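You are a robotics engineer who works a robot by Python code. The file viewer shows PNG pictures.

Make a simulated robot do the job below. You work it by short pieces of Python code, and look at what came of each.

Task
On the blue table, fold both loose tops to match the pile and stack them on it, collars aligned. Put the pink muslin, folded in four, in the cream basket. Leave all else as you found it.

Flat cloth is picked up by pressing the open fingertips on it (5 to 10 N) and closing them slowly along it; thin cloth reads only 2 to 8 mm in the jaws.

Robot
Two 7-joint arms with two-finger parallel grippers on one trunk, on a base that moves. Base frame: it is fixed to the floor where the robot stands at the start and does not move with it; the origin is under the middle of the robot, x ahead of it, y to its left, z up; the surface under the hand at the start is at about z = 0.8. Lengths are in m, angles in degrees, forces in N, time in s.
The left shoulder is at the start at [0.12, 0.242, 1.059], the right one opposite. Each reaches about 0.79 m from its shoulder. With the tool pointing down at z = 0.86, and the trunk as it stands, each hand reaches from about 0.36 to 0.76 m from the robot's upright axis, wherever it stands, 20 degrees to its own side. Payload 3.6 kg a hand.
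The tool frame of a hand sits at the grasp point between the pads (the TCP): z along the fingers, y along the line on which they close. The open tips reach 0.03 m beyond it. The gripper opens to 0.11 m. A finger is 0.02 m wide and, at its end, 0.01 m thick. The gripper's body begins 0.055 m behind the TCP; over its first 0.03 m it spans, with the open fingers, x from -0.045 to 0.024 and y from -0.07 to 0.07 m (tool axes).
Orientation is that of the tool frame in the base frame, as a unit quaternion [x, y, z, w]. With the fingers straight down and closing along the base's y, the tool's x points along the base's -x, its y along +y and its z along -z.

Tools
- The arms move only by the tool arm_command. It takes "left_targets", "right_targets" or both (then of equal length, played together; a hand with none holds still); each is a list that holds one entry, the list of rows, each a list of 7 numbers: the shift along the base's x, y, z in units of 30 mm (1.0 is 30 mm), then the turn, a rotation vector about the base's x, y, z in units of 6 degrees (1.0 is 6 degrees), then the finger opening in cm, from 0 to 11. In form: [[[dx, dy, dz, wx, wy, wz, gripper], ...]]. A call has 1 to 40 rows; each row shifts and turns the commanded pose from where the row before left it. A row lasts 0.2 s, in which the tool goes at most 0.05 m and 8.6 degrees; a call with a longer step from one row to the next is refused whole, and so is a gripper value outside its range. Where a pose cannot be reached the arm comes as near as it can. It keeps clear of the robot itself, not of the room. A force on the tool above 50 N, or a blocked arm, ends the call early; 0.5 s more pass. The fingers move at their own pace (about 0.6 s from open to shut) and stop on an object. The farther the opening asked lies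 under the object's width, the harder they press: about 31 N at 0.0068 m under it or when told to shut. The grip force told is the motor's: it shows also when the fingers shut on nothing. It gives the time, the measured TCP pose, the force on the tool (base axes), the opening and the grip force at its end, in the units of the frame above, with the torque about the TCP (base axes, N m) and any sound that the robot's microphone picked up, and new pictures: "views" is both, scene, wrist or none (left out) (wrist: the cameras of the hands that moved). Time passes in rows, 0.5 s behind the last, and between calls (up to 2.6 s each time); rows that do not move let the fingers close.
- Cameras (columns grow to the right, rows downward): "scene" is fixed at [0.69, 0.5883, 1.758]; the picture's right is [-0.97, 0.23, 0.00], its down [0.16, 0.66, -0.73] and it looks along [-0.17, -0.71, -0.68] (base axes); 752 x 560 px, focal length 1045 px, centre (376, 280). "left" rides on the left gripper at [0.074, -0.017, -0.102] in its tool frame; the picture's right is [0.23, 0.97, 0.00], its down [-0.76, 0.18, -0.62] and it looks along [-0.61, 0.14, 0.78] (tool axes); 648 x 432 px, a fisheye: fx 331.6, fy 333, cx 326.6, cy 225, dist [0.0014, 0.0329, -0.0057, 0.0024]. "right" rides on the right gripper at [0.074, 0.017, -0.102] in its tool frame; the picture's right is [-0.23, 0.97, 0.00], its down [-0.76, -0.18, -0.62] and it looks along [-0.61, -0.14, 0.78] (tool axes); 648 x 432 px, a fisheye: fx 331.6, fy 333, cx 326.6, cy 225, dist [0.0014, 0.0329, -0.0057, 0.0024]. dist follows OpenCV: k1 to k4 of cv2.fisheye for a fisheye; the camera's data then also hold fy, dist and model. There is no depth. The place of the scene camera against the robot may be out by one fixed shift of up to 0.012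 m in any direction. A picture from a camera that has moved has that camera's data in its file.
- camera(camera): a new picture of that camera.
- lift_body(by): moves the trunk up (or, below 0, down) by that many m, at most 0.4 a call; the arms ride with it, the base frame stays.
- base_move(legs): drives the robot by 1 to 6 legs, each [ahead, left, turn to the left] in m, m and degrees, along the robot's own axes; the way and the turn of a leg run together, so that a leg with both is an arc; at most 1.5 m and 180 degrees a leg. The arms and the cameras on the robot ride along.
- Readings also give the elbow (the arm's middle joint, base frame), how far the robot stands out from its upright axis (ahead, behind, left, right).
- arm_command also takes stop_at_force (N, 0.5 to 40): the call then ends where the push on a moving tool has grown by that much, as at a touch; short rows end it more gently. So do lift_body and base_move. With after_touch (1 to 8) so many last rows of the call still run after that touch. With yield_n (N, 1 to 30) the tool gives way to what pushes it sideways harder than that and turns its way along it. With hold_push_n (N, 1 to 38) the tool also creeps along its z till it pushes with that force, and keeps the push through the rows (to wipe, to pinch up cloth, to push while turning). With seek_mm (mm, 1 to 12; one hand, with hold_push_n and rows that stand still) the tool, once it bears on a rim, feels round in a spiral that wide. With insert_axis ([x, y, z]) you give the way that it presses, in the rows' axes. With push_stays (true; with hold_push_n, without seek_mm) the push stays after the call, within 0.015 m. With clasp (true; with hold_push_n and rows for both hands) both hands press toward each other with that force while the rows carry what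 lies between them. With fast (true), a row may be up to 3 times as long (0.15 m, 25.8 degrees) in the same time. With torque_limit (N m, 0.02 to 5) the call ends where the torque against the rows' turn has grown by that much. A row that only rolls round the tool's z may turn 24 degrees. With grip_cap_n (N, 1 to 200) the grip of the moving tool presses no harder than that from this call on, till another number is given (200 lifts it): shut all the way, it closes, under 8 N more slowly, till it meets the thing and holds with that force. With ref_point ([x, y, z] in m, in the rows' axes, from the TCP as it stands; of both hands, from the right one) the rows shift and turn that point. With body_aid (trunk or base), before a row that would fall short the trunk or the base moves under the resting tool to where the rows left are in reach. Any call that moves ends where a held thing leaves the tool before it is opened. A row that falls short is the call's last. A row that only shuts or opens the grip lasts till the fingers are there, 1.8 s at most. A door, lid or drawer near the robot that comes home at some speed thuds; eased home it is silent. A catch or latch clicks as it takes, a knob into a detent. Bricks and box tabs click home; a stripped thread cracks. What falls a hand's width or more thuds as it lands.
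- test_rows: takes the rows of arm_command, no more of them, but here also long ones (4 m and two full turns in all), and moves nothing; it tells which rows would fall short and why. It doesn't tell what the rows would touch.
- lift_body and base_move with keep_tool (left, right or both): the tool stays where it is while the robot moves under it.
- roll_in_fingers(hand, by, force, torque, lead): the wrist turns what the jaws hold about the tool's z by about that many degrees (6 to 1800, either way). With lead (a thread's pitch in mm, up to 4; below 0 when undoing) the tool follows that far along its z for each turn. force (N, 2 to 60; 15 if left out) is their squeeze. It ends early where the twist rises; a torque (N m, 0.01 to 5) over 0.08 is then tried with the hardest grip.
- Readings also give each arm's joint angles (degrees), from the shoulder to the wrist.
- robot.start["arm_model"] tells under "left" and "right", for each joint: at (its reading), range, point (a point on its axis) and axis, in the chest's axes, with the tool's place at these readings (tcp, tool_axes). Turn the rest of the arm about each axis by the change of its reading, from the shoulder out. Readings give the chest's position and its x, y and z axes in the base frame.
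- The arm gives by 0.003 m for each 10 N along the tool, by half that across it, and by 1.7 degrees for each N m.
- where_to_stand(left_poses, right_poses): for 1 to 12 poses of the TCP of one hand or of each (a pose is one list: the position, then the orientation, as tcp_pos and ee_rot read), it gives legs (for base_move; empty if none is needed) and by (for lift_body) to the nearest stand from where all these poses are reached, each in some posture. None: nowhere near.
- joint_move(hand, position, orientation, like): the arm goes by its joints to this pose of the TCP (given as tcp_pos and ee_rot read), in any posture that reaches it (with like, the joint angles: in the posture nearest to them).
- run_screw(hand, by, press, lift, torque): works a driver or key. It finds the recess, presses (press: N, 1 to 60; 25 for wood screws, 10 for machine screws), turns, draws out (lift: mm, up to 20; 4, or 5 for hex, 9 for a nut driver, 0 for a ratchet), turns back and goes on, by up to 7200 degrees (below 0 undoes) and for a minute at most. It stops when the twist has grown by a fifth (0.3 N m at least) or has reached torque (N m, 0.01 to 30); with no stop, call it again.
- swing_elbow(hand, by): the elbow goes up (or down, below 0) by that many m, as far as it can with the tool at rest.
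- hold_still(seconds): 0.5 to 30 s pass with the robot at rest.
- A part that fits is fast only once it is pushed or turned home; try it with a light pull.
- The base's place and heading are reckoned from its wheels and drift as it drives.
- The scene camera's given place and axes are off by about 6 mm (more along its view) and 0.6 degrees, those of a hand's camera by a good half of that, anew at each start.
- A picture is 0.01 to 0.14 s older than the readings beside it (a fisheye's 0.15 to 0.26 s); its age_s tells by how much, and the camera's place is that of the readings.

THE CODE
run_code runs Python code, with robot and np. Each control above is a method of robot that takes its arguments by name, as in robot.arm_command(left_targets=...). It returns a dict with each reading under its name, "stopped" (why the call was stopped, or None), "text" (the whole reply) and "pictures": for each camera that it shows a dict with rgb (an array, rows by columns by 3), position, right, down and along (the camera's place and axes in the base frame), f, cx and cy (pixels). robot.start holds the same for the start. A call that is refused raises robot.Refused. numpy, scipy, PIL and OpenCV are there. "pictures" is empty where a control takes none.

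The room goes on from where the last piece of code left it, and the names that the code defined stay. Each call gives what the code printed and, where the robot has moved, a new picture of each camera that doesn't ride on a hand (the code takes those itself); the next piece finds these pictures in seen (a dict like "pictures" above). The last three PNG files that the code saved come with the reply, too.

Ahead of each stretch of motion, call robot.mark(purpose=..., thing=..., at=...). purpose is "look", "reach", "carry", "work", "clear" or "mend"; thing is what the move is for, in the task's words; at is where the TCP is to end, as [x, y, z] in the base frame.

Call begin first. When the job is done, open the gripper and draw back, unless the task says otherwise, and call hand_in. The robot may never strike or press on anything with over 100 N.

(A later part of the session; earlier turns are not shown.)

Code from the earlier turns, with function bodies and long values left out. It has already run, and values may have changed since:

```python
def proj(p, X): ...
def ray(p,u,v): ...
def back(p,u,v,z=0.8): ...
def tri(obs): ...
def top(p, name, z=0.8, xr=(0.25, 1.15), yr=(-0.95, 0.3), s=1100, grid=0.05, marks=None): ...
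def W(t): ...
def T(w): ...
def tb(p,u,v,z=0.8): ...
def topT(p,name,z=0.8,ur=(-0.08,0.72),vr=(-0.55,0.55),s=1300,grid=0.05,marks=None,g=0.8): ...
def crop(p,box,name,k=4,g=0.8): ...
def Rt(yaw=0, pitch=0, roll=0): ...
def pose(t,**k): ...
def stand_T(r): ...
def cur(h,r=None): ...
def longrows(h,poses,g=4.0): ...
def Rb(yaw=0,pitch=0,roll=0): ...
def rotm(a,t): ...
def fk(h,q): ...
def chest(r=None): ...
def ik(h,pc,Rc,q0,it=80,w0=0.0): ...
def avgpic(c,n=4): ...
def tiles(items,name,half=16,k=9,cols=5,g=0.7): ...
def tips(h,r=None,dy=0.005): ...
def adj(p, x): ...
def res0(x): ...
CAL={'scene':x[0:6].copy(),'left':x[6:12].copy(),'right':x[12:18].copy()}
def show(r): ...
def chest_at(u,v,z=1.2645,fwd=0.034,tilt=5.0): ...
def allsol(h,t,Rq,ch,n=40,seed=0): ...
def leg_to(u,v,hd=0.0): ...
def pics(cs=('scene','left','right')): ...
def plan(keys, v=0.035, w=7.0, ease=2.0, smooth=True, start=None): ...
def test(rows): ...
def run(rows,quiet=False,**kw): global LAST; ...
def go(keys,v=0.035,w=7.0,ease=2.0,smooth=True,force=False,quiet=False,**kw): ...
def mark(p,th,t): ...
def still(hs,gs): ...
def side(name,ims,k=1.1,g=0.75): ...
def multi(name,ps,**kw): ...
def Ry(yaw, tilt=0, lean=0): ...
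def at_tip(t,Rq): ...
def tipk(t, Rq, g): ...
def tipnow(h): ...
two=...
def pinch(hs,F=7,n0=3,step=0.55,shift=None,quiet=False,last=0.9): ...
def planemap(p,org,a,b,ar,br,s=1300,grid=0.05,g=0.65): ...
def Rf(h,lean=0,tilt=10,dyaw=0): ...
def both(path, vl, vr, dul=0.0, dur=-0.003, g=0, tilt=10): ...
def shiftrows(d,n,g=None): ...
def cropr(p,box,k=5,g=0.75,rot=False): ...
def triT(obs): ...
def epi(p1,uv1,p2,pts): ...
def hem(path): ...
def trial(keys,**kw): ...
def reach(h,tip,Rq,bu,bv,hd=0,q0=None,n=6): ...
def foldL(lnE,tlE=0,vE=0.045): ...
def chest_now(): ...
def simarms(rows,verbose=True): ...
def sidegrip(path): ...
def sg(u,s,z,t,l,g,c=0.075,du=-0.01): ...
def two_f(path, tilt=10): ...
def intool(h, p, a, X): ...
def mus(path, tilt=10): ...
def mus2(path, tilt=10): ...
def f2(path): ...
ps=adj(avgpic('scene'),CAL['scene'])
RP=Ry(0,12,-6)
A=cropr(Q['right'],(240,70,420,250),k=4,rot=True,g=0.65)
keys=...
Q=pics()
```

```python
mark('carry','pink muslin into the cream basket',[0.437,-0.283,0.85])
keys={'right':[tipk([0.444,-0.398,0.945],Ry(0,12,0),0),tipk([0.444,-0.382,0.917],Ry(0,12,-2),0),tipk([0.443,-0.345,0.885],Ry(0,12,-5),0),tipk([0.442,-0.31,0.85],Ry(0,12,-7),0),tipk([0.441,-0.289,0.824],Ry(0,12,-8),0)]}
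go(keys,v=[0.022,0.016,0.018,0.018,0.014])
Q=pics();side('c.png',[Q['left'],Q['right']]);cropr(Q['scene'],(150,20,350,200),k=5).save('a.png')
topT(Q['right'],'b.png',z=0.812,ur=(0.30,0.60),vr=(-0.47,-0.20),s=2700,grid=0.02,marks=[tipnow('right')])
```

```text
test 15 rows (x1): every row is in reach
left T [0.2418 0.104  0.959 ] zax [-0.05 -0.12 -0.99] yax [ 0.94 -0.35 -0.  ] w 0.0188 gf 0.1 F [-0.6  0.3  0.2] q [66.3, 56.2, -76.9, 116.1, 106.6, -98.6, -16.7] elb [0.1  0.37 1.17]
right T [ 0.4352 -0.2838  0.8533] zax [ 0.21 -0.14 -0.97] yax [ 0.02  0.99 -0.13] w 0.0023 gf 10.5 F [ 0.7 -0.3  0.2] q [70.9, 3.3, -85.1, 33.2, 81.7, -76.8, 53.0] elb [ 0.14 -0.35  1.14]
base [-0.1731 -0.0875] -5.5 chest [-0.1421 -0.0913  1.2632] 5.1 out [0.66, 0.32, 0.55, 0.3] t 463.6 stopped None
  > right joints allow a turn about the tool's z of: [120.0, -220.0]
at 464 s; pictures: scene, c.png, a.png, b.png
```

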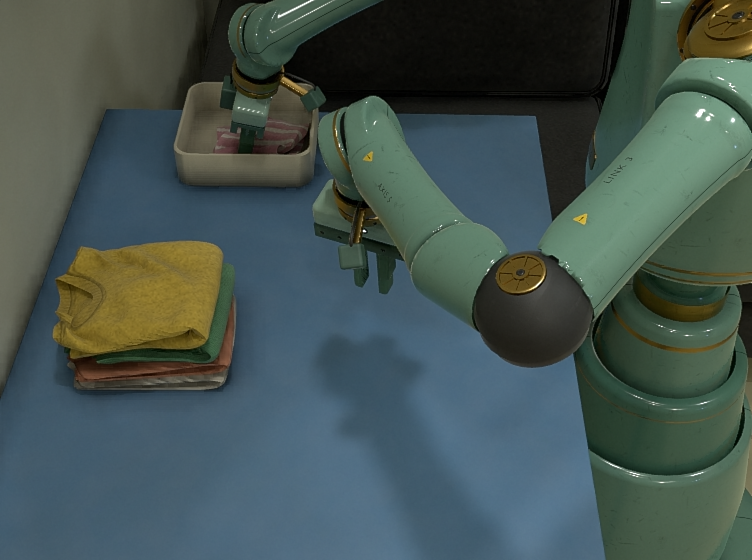

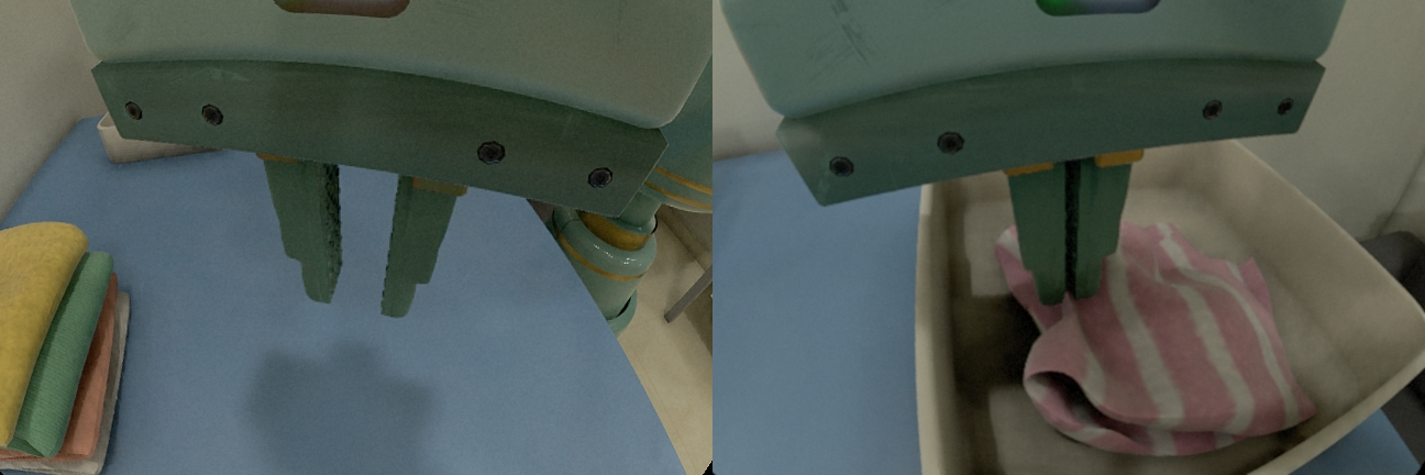

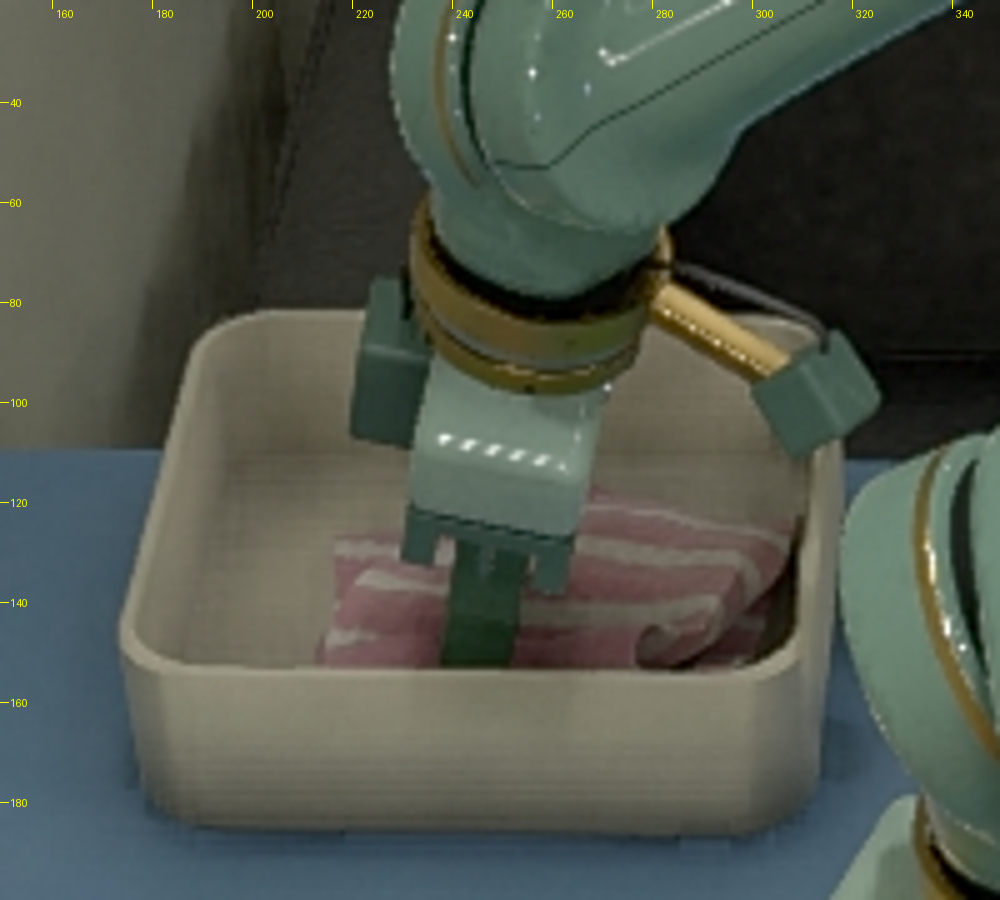

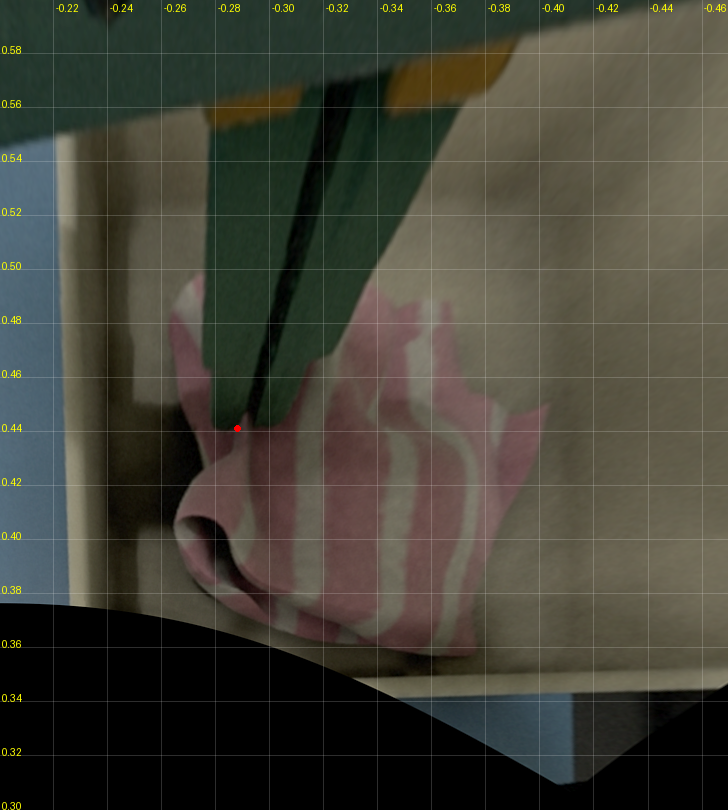

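```python
pr=adj(avgpic('right'),CAL['right']);ps=adj(avgpic('scene'),CAL['scene'])
cropr(pr,(80,0,410,250),k=4,rot=True,g=0.6).save('a.png');cropr(ps,(200,100,320,165),k=12,g=0.6).save('b.png')
```

```text
at 464 s; pictures: a.png, b.png
```

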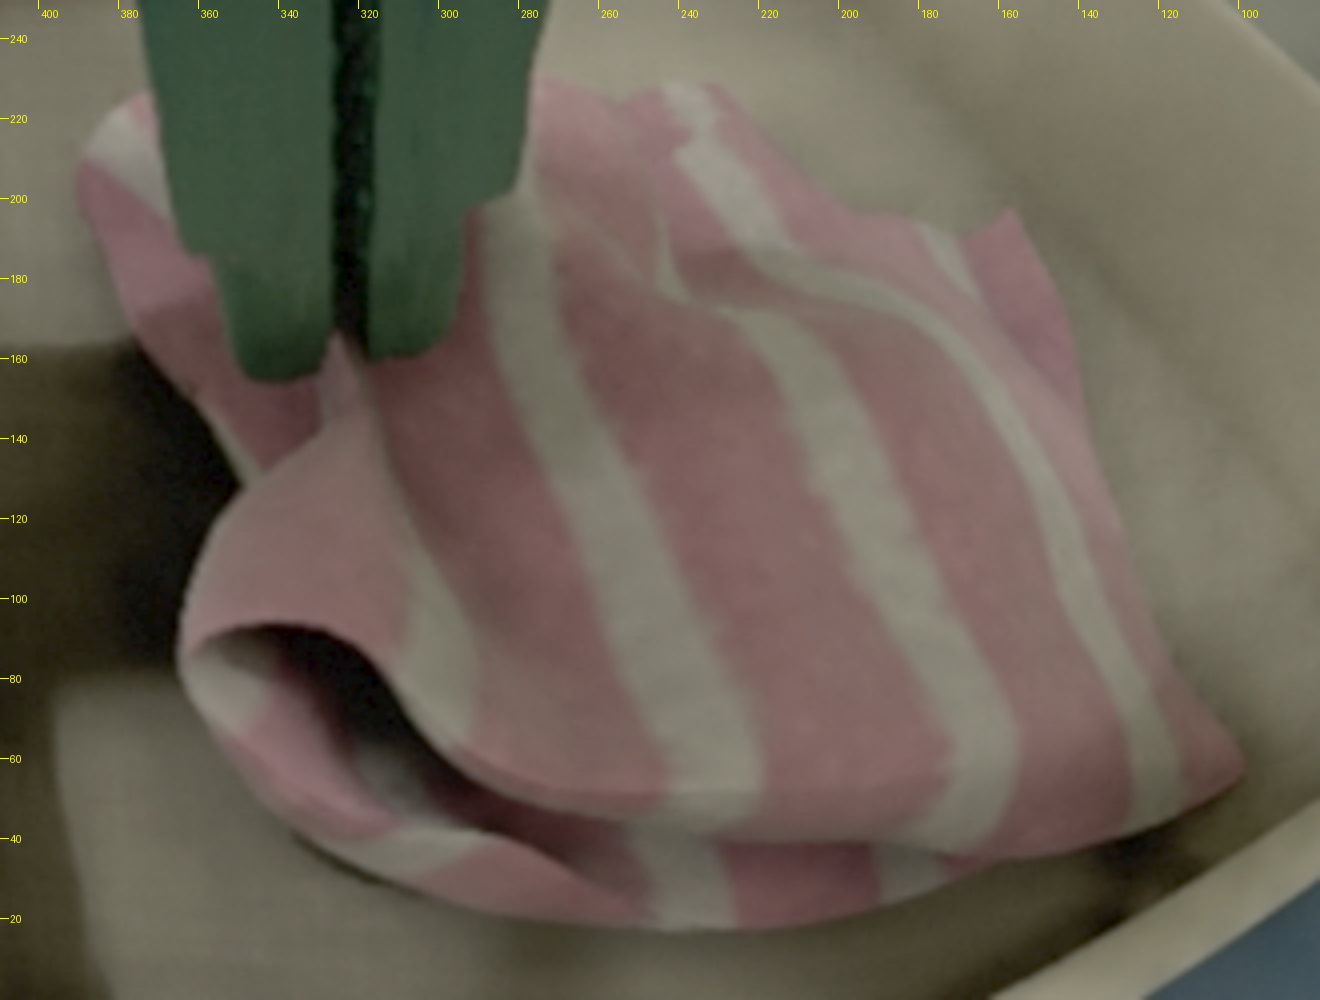

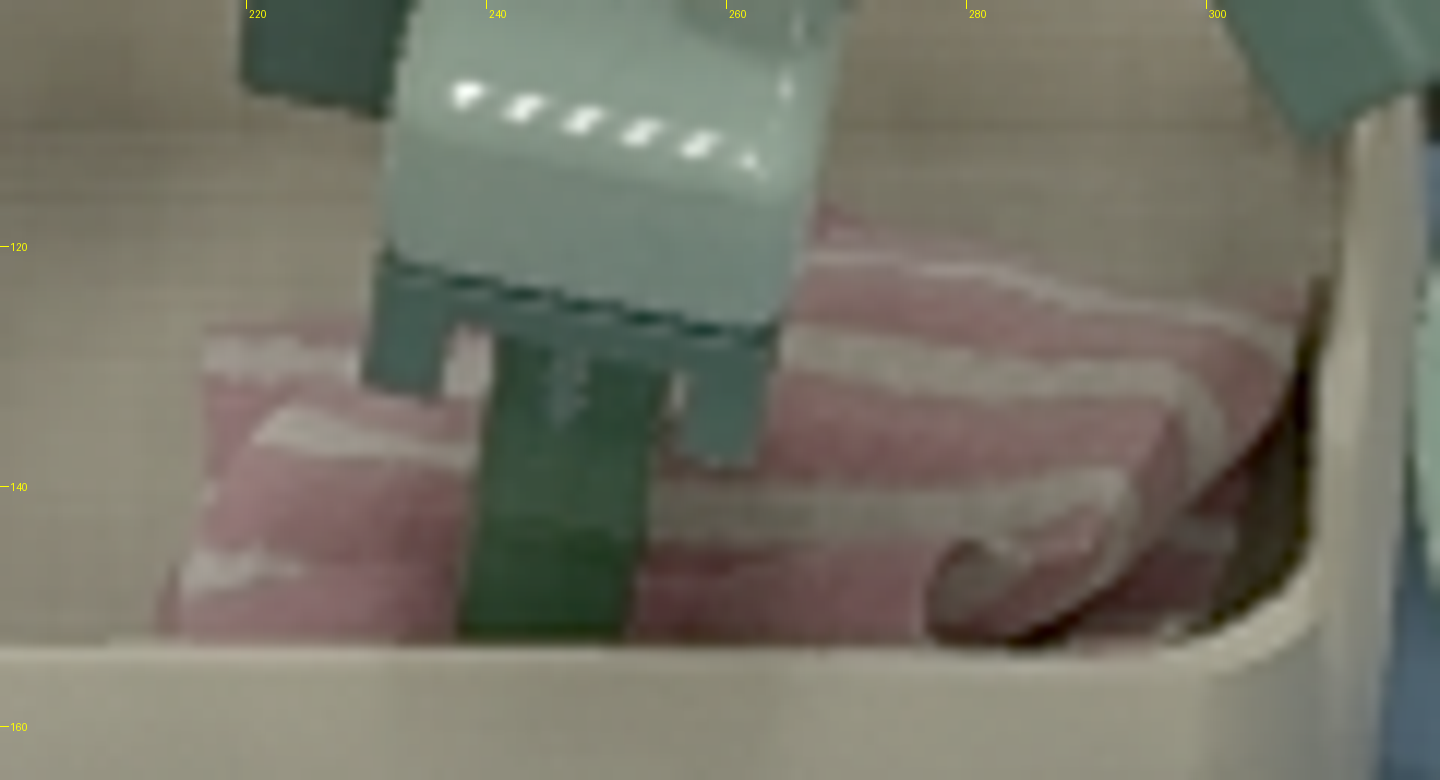

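```python
mark('mend','pink muslin: lay it flat again',[0.44,-0.41,0.968])
keys={'right':[tipk([0.442,-0.30,0.87],Ry(0,13,-6),0),tipk([0.444,-0.345,0.935],Ry(0,15,-2),0),tipk([0.446,-0.385,0.952],Ry(0,16,0),0),tipk([0.447,-0.408,0.94],Ry(0,16,0),0)]}
go(keys,v=[0.018,0.022,0.018,0.012])
pr=adj(avgpic('right'),CAL['right']);ps=adj(avgpic('scene'),CAL['scene'])
cropr(ps,(150,0,350,200),k=5).save('a.png');cropr(pr,(130,0,560,260),k=3,rot=True,g=0.6).save('c.png')
topT(pr,'b.png',z=0.82,ur=(0.30,0.60),vr=(-0.49,-0.22),s=2700,grid=0.02,marks=[tipnow('right')])
```

```text
test 13 rows (x1): every row is in reach
left T [0.2417 0.1038 0.9591] zax [-0.05 -0.12 -0.99] yax [ 0.94 -0.35 -0.  ] w 0.0188 gf 0.0 F [-0.7  0.2  0. ] q [66.5, 56.3, -76.9, 116.2, 106.7, -98.7, -16.6] elb [0.1  0.37 1.17]
right T [ 0.4389 -0.4086  0.9689] zax [ 0.28 -0.   -0.96] yax [0.01 1.   0.  ] w 0.0023 gf 10.7 F [ 0.3 -0.5  0.3] q [77.5, 30.6, -77.4, 60.3, 92.9, -84.0, 48.9] elb [ 0.11 -0.49  1.18]
base [-0.1731 -0.0875] -5.5 chest [-0.1419 -0.0915  1.2622] 5.1 out [0.67, 0.32, 0.55, 0.45] t 466.5 stopped None
  > right joints allow a turn about the tool's z of: [120.0, -220.0]
at 467 s; pictures: scene, a.png, c.png, b.png
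```

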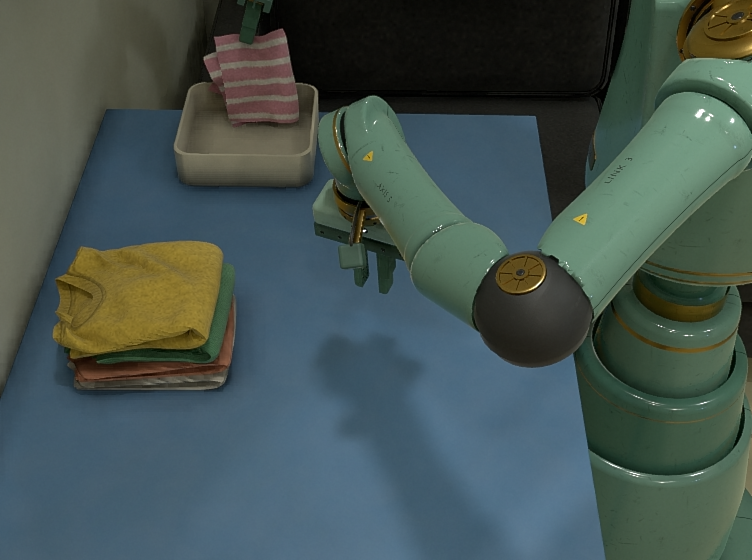

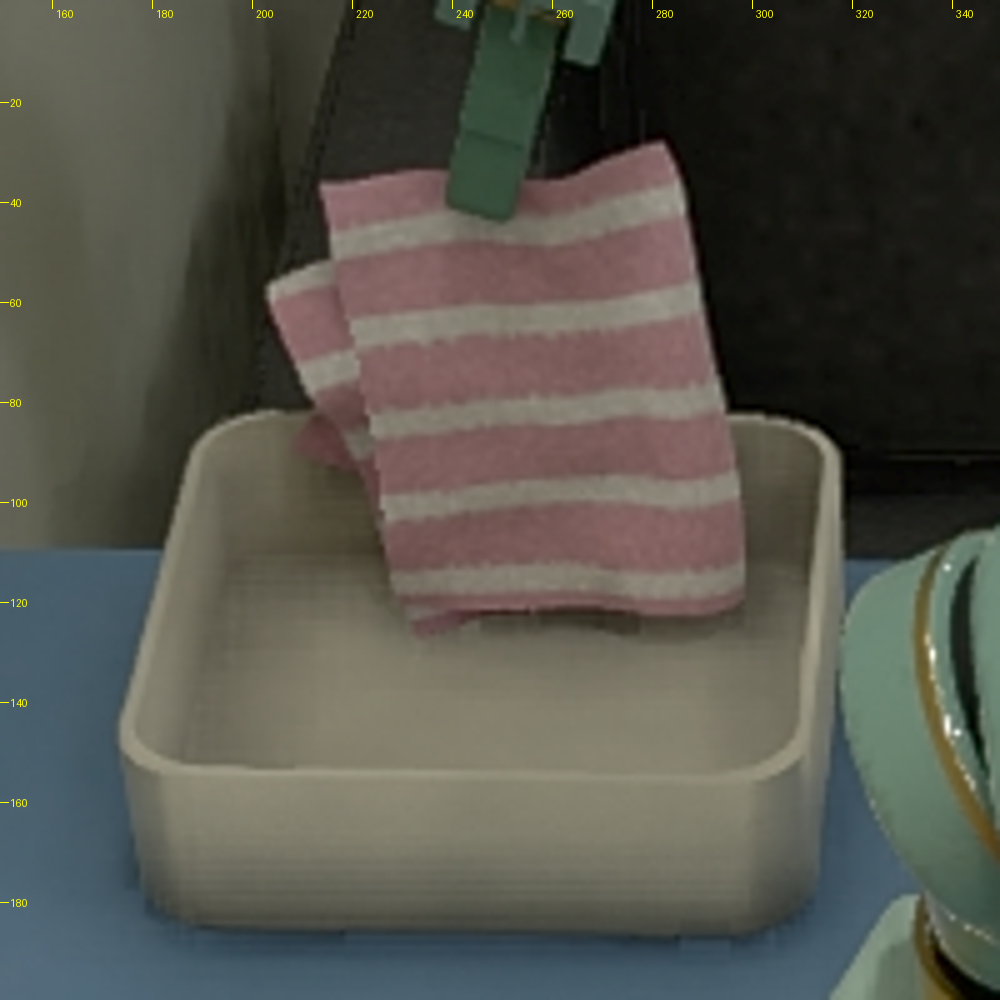

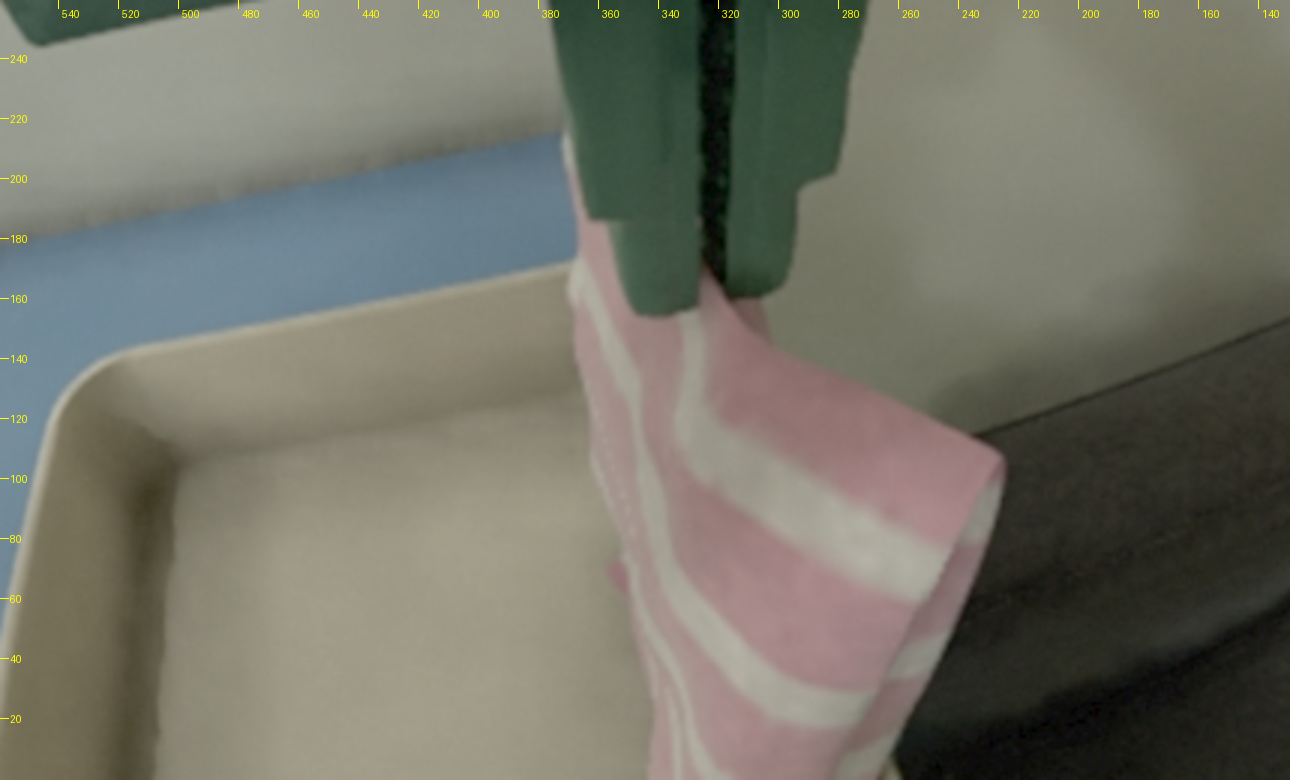

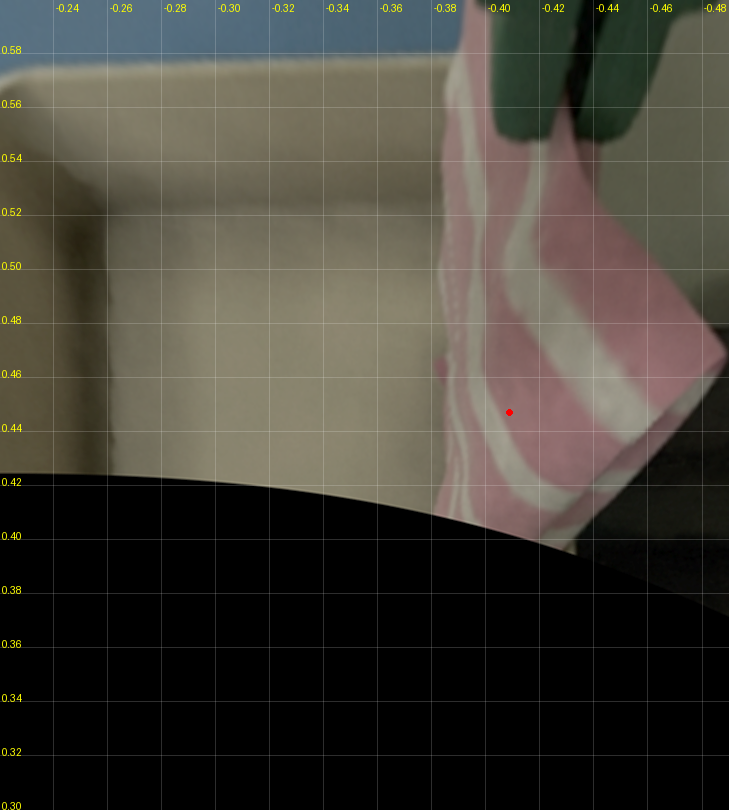

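```python
mark('carry','pink muslin into the cream basket',[0.44,-0.272,0.852])
keys={'right':[tipk([0.448,-0.399,0.927],Ry(0,16,0),0),tipk([0.448,-0.364,0.917],Ry(0,15,-3),0),tipk([0.447,-0.324,0.896],Ry(0,14,-6),0),tipk([0.446,-0.294,0.866],Ry(0,13,-6),0),tipk([0.445,-0.277,0.838],Ry(0,12,-4),0),tipk([0.445,-0.273,0.826],Ry(0,12,-3),0)]}
go(keys,v=[0.01,0.015,0.016,0.016,0.014,0.01])
pr=adj(avgpic('right'),CAL['right']);ps=adj(avgpic('scene'),CAL['scene'])
cropr(pr,(60,0,410,260),k=4,rot=True,g=0.6).save('a.png');cropr(ps,(180,90,320,165),k=10,g=0.6).save('c.png')
topT(pr,'b.png',z=0.812,ur=(0.30,0.60),vr=(-0.47,-0.20),s=2700,grid=0.02,marks=[tipnow('right')])
```

```text
test 16 rows (x1): every row is in reach
left T [0.2418 0.104  0.959 ] zax [-0.05 -0.12 -0.99] yax [ 0.94 -0.35 -0.  ] w 0.0188 gf 0.0 F [-0.3  0.4  0.5] q [66.3, 56.2, -76.9, 116.1, 106.6, -98.6, -16.7] elb [0.1  0.37 1.17]
right T [ 0.4383 -0.2707  0.8547] zax [ 0.21 -0.06 -0.98] yax [ 0.01  1.   -0.06] w 0.0023 gf 10.6 F [ 0.4 -0.3  0.4] q [70.8, 3.1, -83.4, 32.4, 84.1, -74.3, 49.2] elb [ 0.14 -0.35  1.14]
base [-0.1731 -0.0875] -5.5 chest [-0.1422 -0.0914  1.2632] 5.1 out [0.66, 0.32, 0.55, 0.3] t 470.3 stopped None
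  > right joints allow a turn about the tool's z of: [120.0, -220.0]
at 470 s; pictures: scene, a.png, c.png, b.png
```

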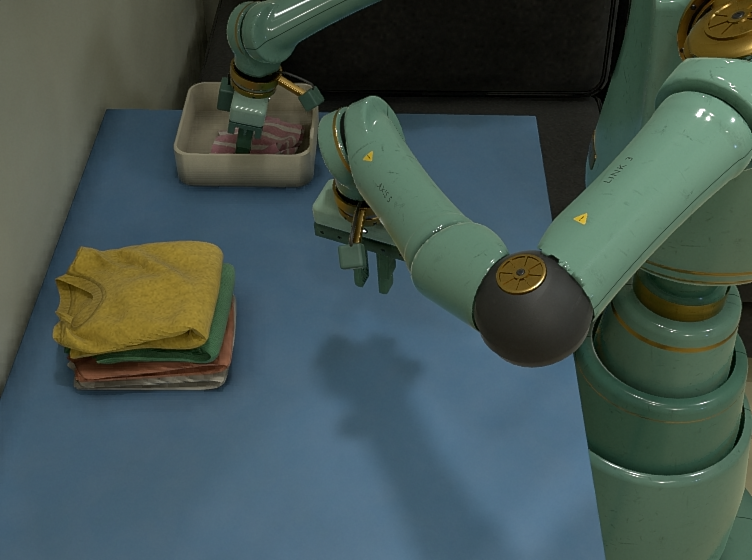

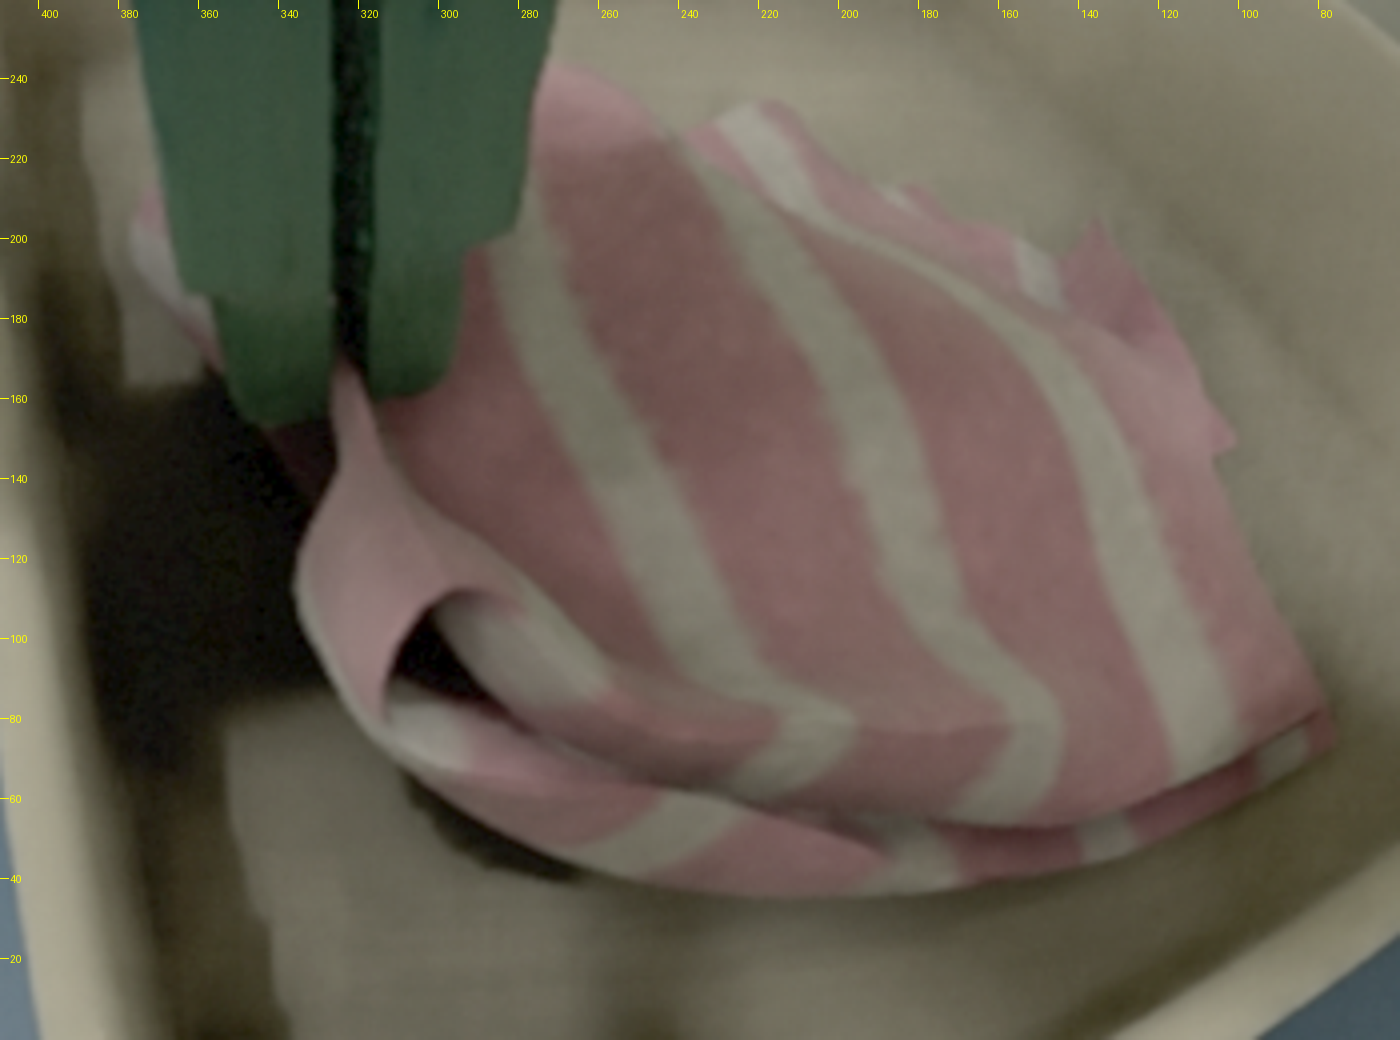

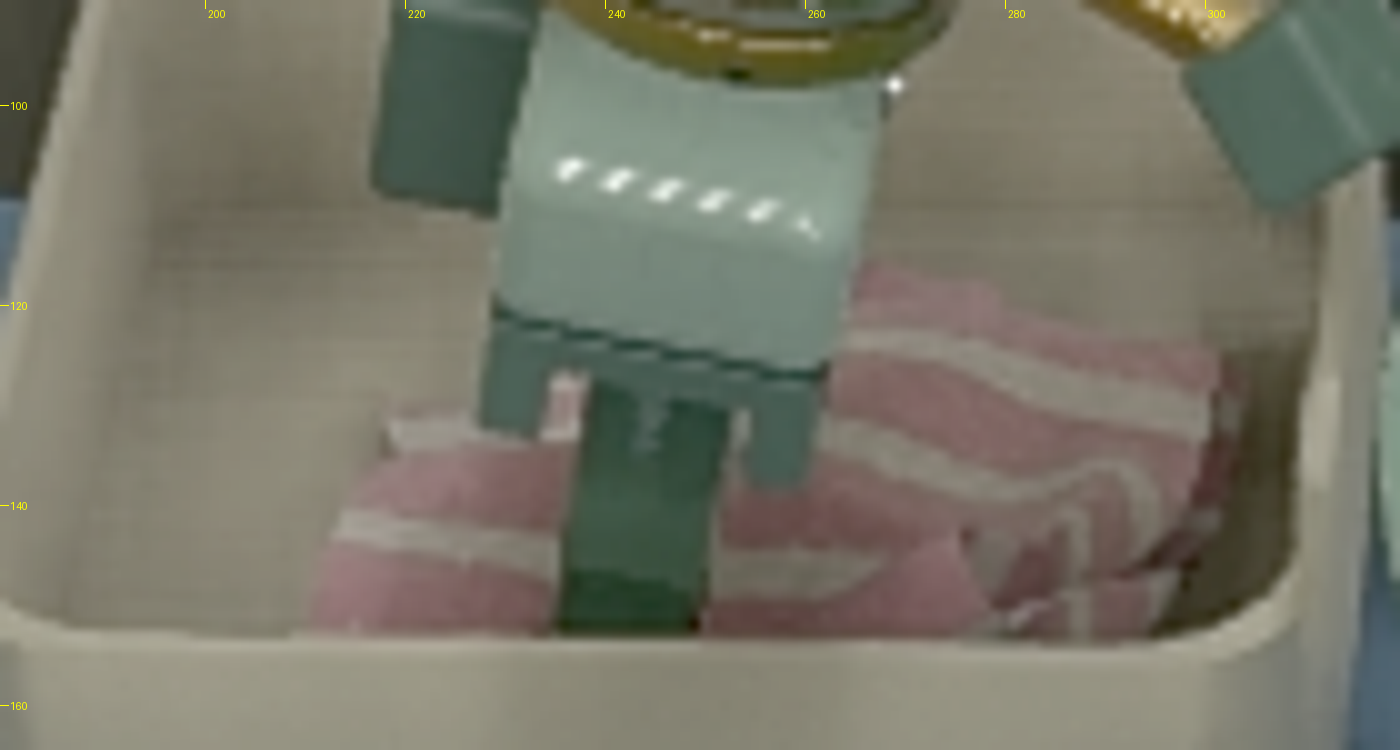

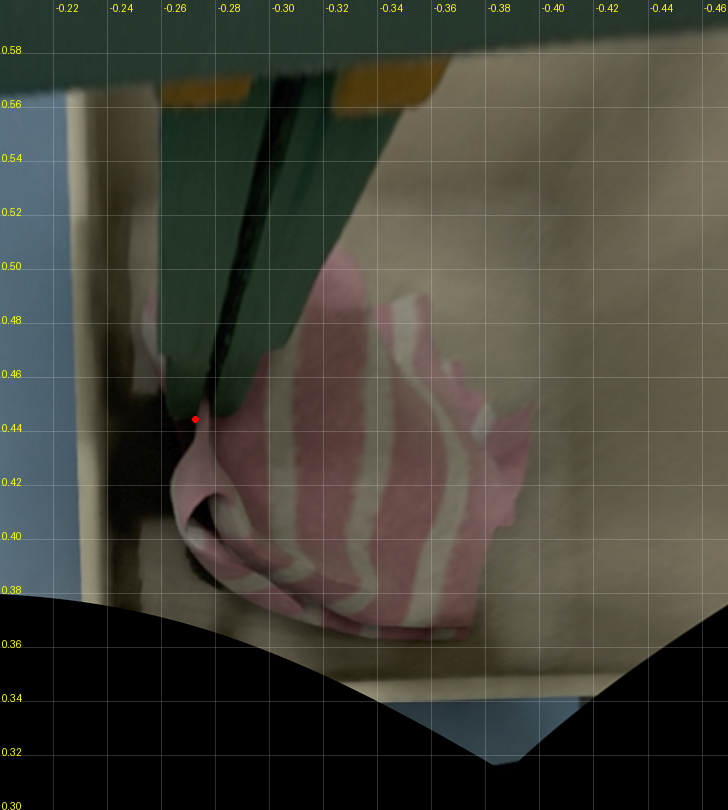

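```python
mark('clear','pink muslin in the basket',[0.43,-0.33,0.96])
keys={'right':[tipk([0.445,-0.273,0.819],Ry(0,12,-3),0),tipk([0.445,-0.274,0.822],Ry(0,12,-3),1.5),tipk([0.444,-0.275,0.85],Ry(0,12,-2),1.5),tipk([0.45,-0.30,0.90],Ry(0,10,0),2.2),tipk([0.465,-0.325,0.93],Ry(0,6,0),4.0)]}
go(keys,v=[0.006,0.0015,0.014,0.025,0.025])
pr=adj(avgpic('right'),CAL['right']);ps=adj(avgpic('scene'),CAL['scene'])
cropr(pr,(150,0,480,240),k=4,rot=True,g=0.6).save('a.png');cropr(ps,(180,90,320,165),k=10,g=0.6).save('c.png')
multi('b.png',[ps,pr],z=0.815,ur=(0.30,0.60),vr=(-0.47,-0.20),s=2700,grid=0.02)
```

```text
test 12 rows (x1): every row is in reach
left T [0.2417 0.1038 0.959 ] zax [-0.05 -0.12 -0.99] yax [ 0.94 -0.35 -0.  ] w 0.0188 gf 0.1 F [-0.5  0.5  0.3] q [66.3, 56.2, -76.9, 116.1, 106.6, -98.6, -16.7] elb [0.1  0.37 1.17]
right T [ 0.4621 -0.3257  0.96  ] zax [ 0.11 -0.   -0.99] yax [ 0.  1. -0.] w 0.0403 gf 0.0 F [ 0.3 -0.1  0.5] q [80.9, 5.3, -74.2, 25.1, 97.1, -92.2, 41.1] elb [ 0.16 -0.36  1.19]
base [-0.1731 -0.0875] -5.5 chest [-0.1421 -0.0916  1.2632] 5.1 out [0.7, 0.32, 0.55, 0.31] t 473.5 stopped None
  > right joints allow a turn about the tool's z of: [130.0, -210.0]
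at 473 s; pictures: scene, a.png, c.png, b.png
```

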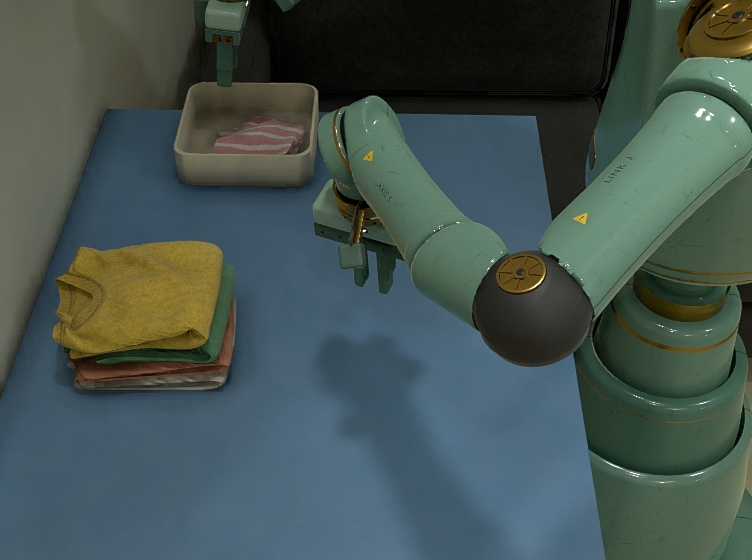

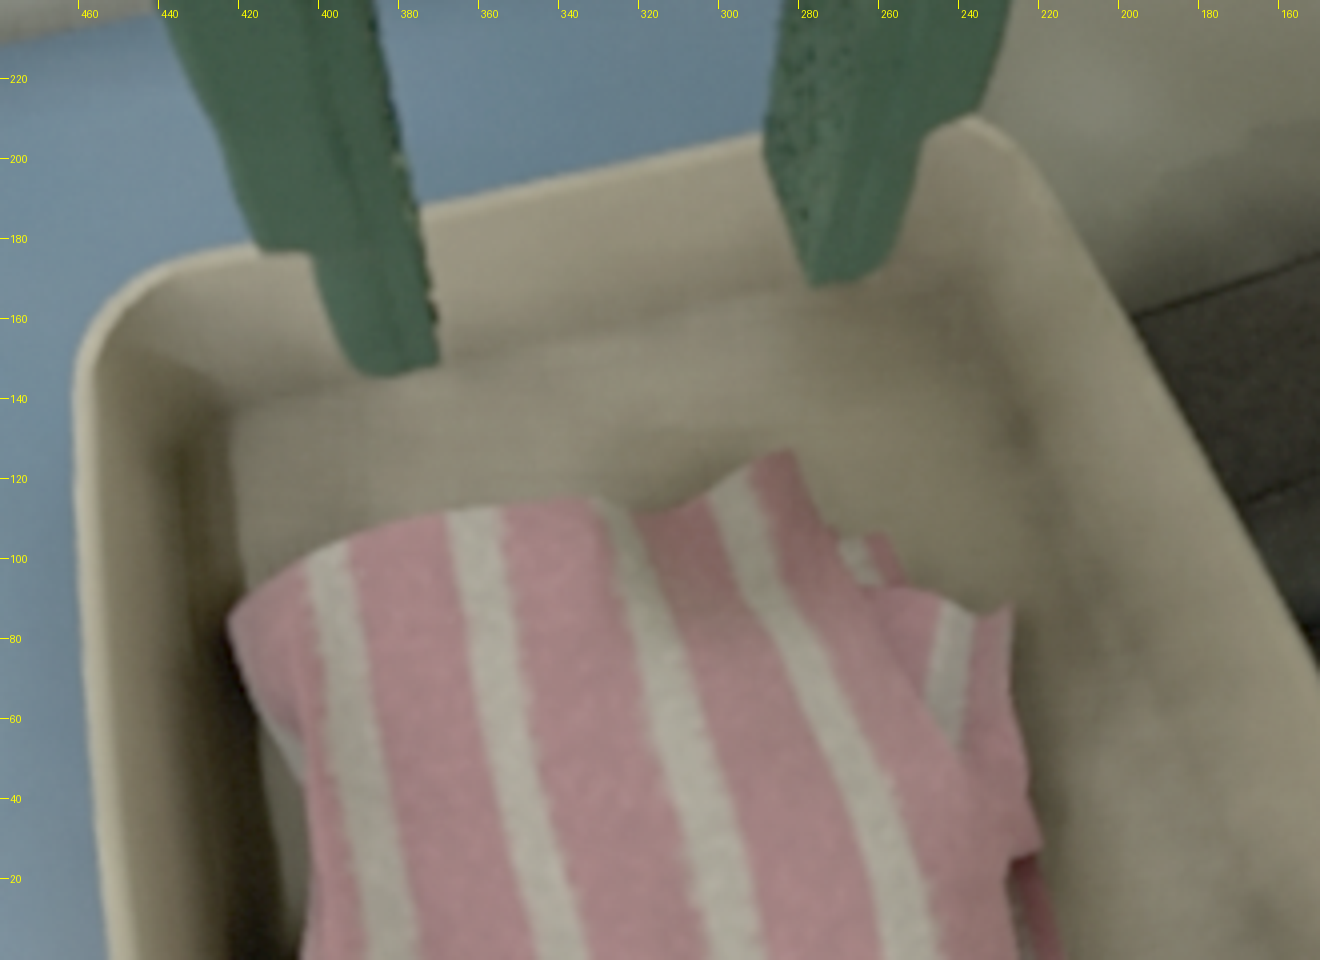

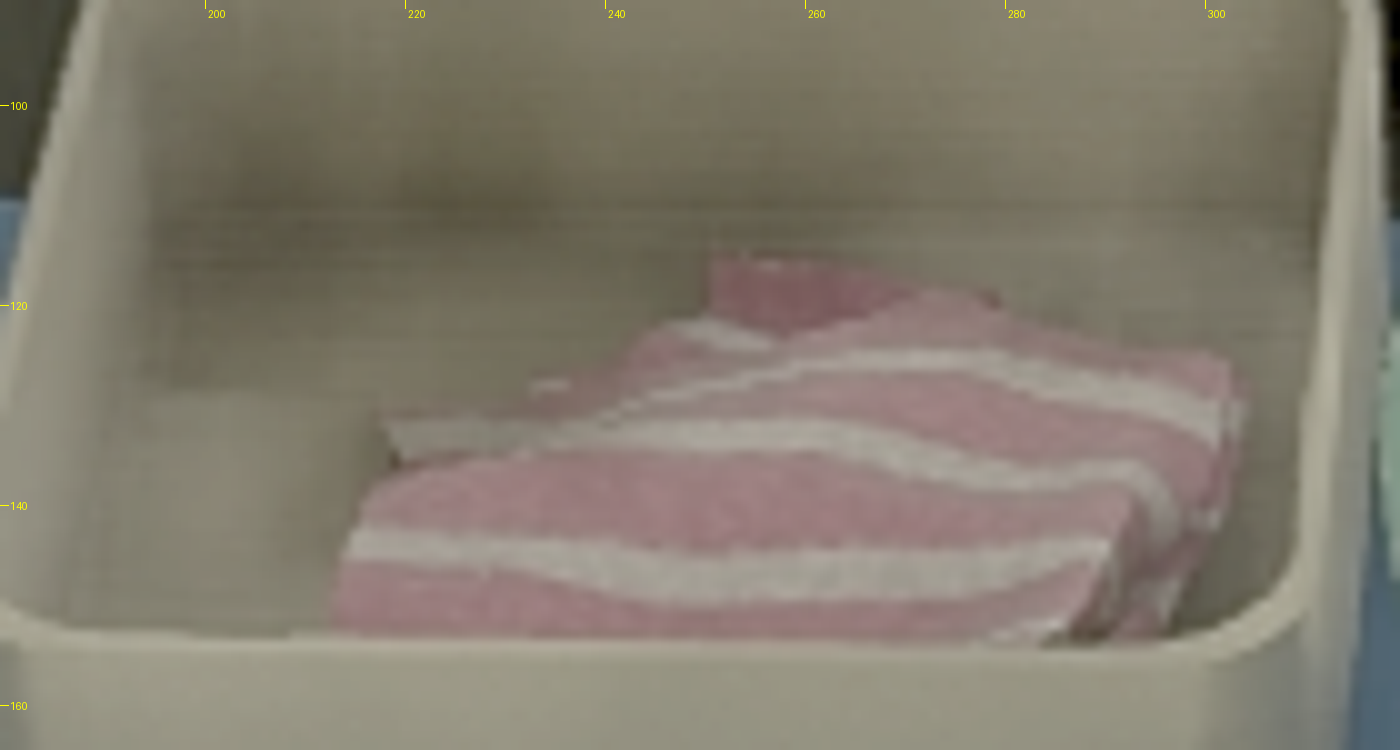

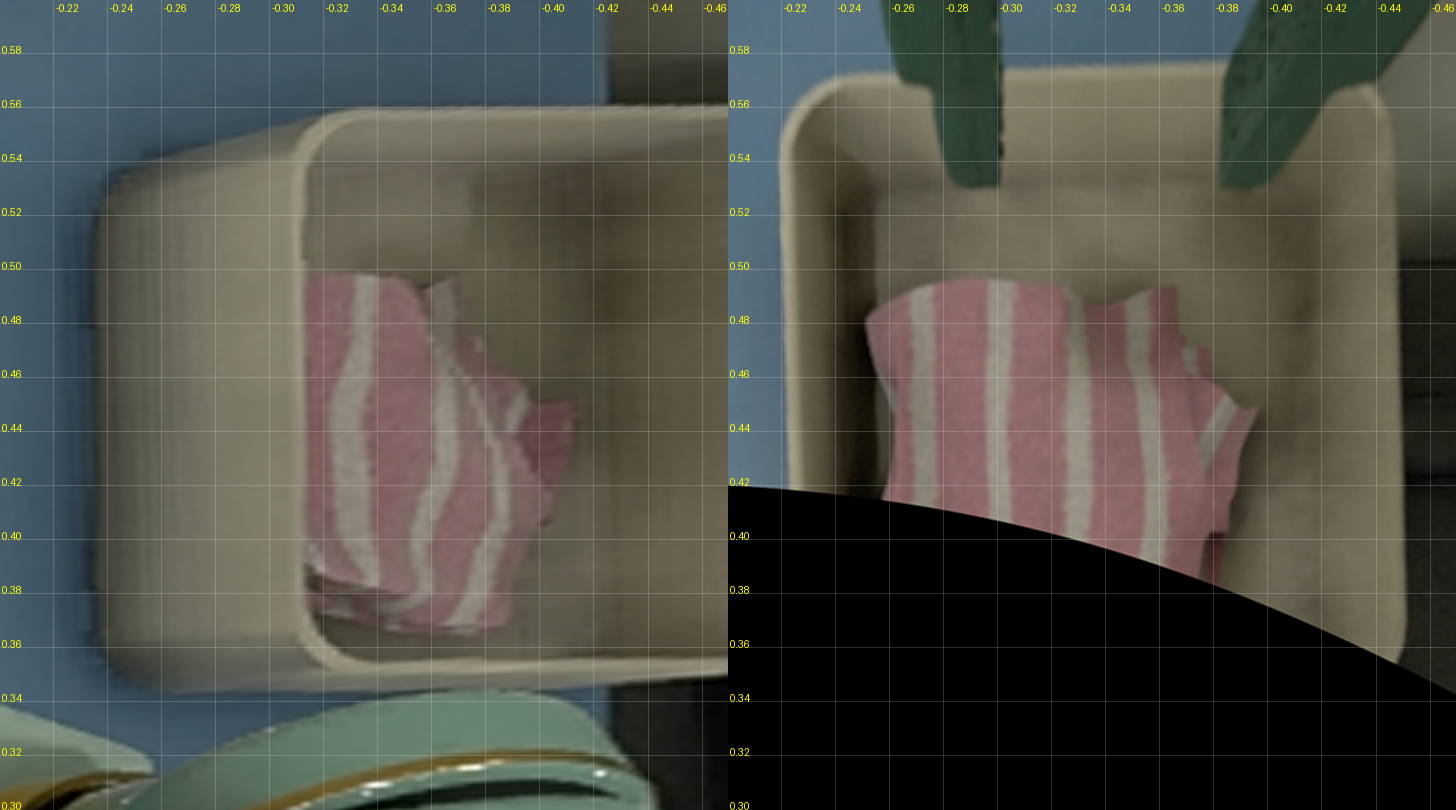

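```python
mark('mend','pink muslin: slipped inner corner',[0.44,-0.385,0.895])
go({'right':[tipk([0.458,-0.36,0.905],Ry(45,6,-8),3.0),tipk([0.45,-0.382,0.868],Rf('right',14,4),2.4)]},v=0.02,w=8)
pr0=pr;pr=adj(avgpic('right'),CAL['right']);ps=adj(avgpic('scene'),CAL['scene'])
cropr(pr,(190,40,520,300),k=4,rot=True,g=0.6).save('a.png')
multi('b.png',[pr0,pr],z=0.815,ur=(0.32,0.56),vr=(-0.45,-0.23),s=3400,grid=0.02)
```

```text
test 14 rows (x1): every row is in reach
left T [0.2417 0.1039 0.9591] zax [-0.05 -0.12 -0.99] yax [ 0.94 -0.35 -0.  ] w 0.0188 gf 0.2 F [-0.9  0.1  0. ] q [66.3, 56.2, -76.9, 116.1, 106.5, -98.6, -16.8] elb [0.1  0.37 1.17]
right T [ 0.4429 -0.3836  0.8971] zax [ 0.24  0.06 -0.97] yax [-0.97  0.01 -0.24] w 0.0244 gf 0.1 F [ 0.3 -0.5  0.4] q [70.7, 22.0, -73.6, 45.9, 89.9, -76.3, -51.0] elb [ 0.12 -0.45  1.15]
base [-0.1731 -0.0875] -5.5 chest [-0.1423 -0.0916  1.2634] 5.0 out [0.69, 0.32, 0.55, 0.4] t 476.5 stopped None
  > right joints allow a turn about the tool's z of: [220.0, -120.0]
at 477 s; pictures: scene, a.png, b.png
```

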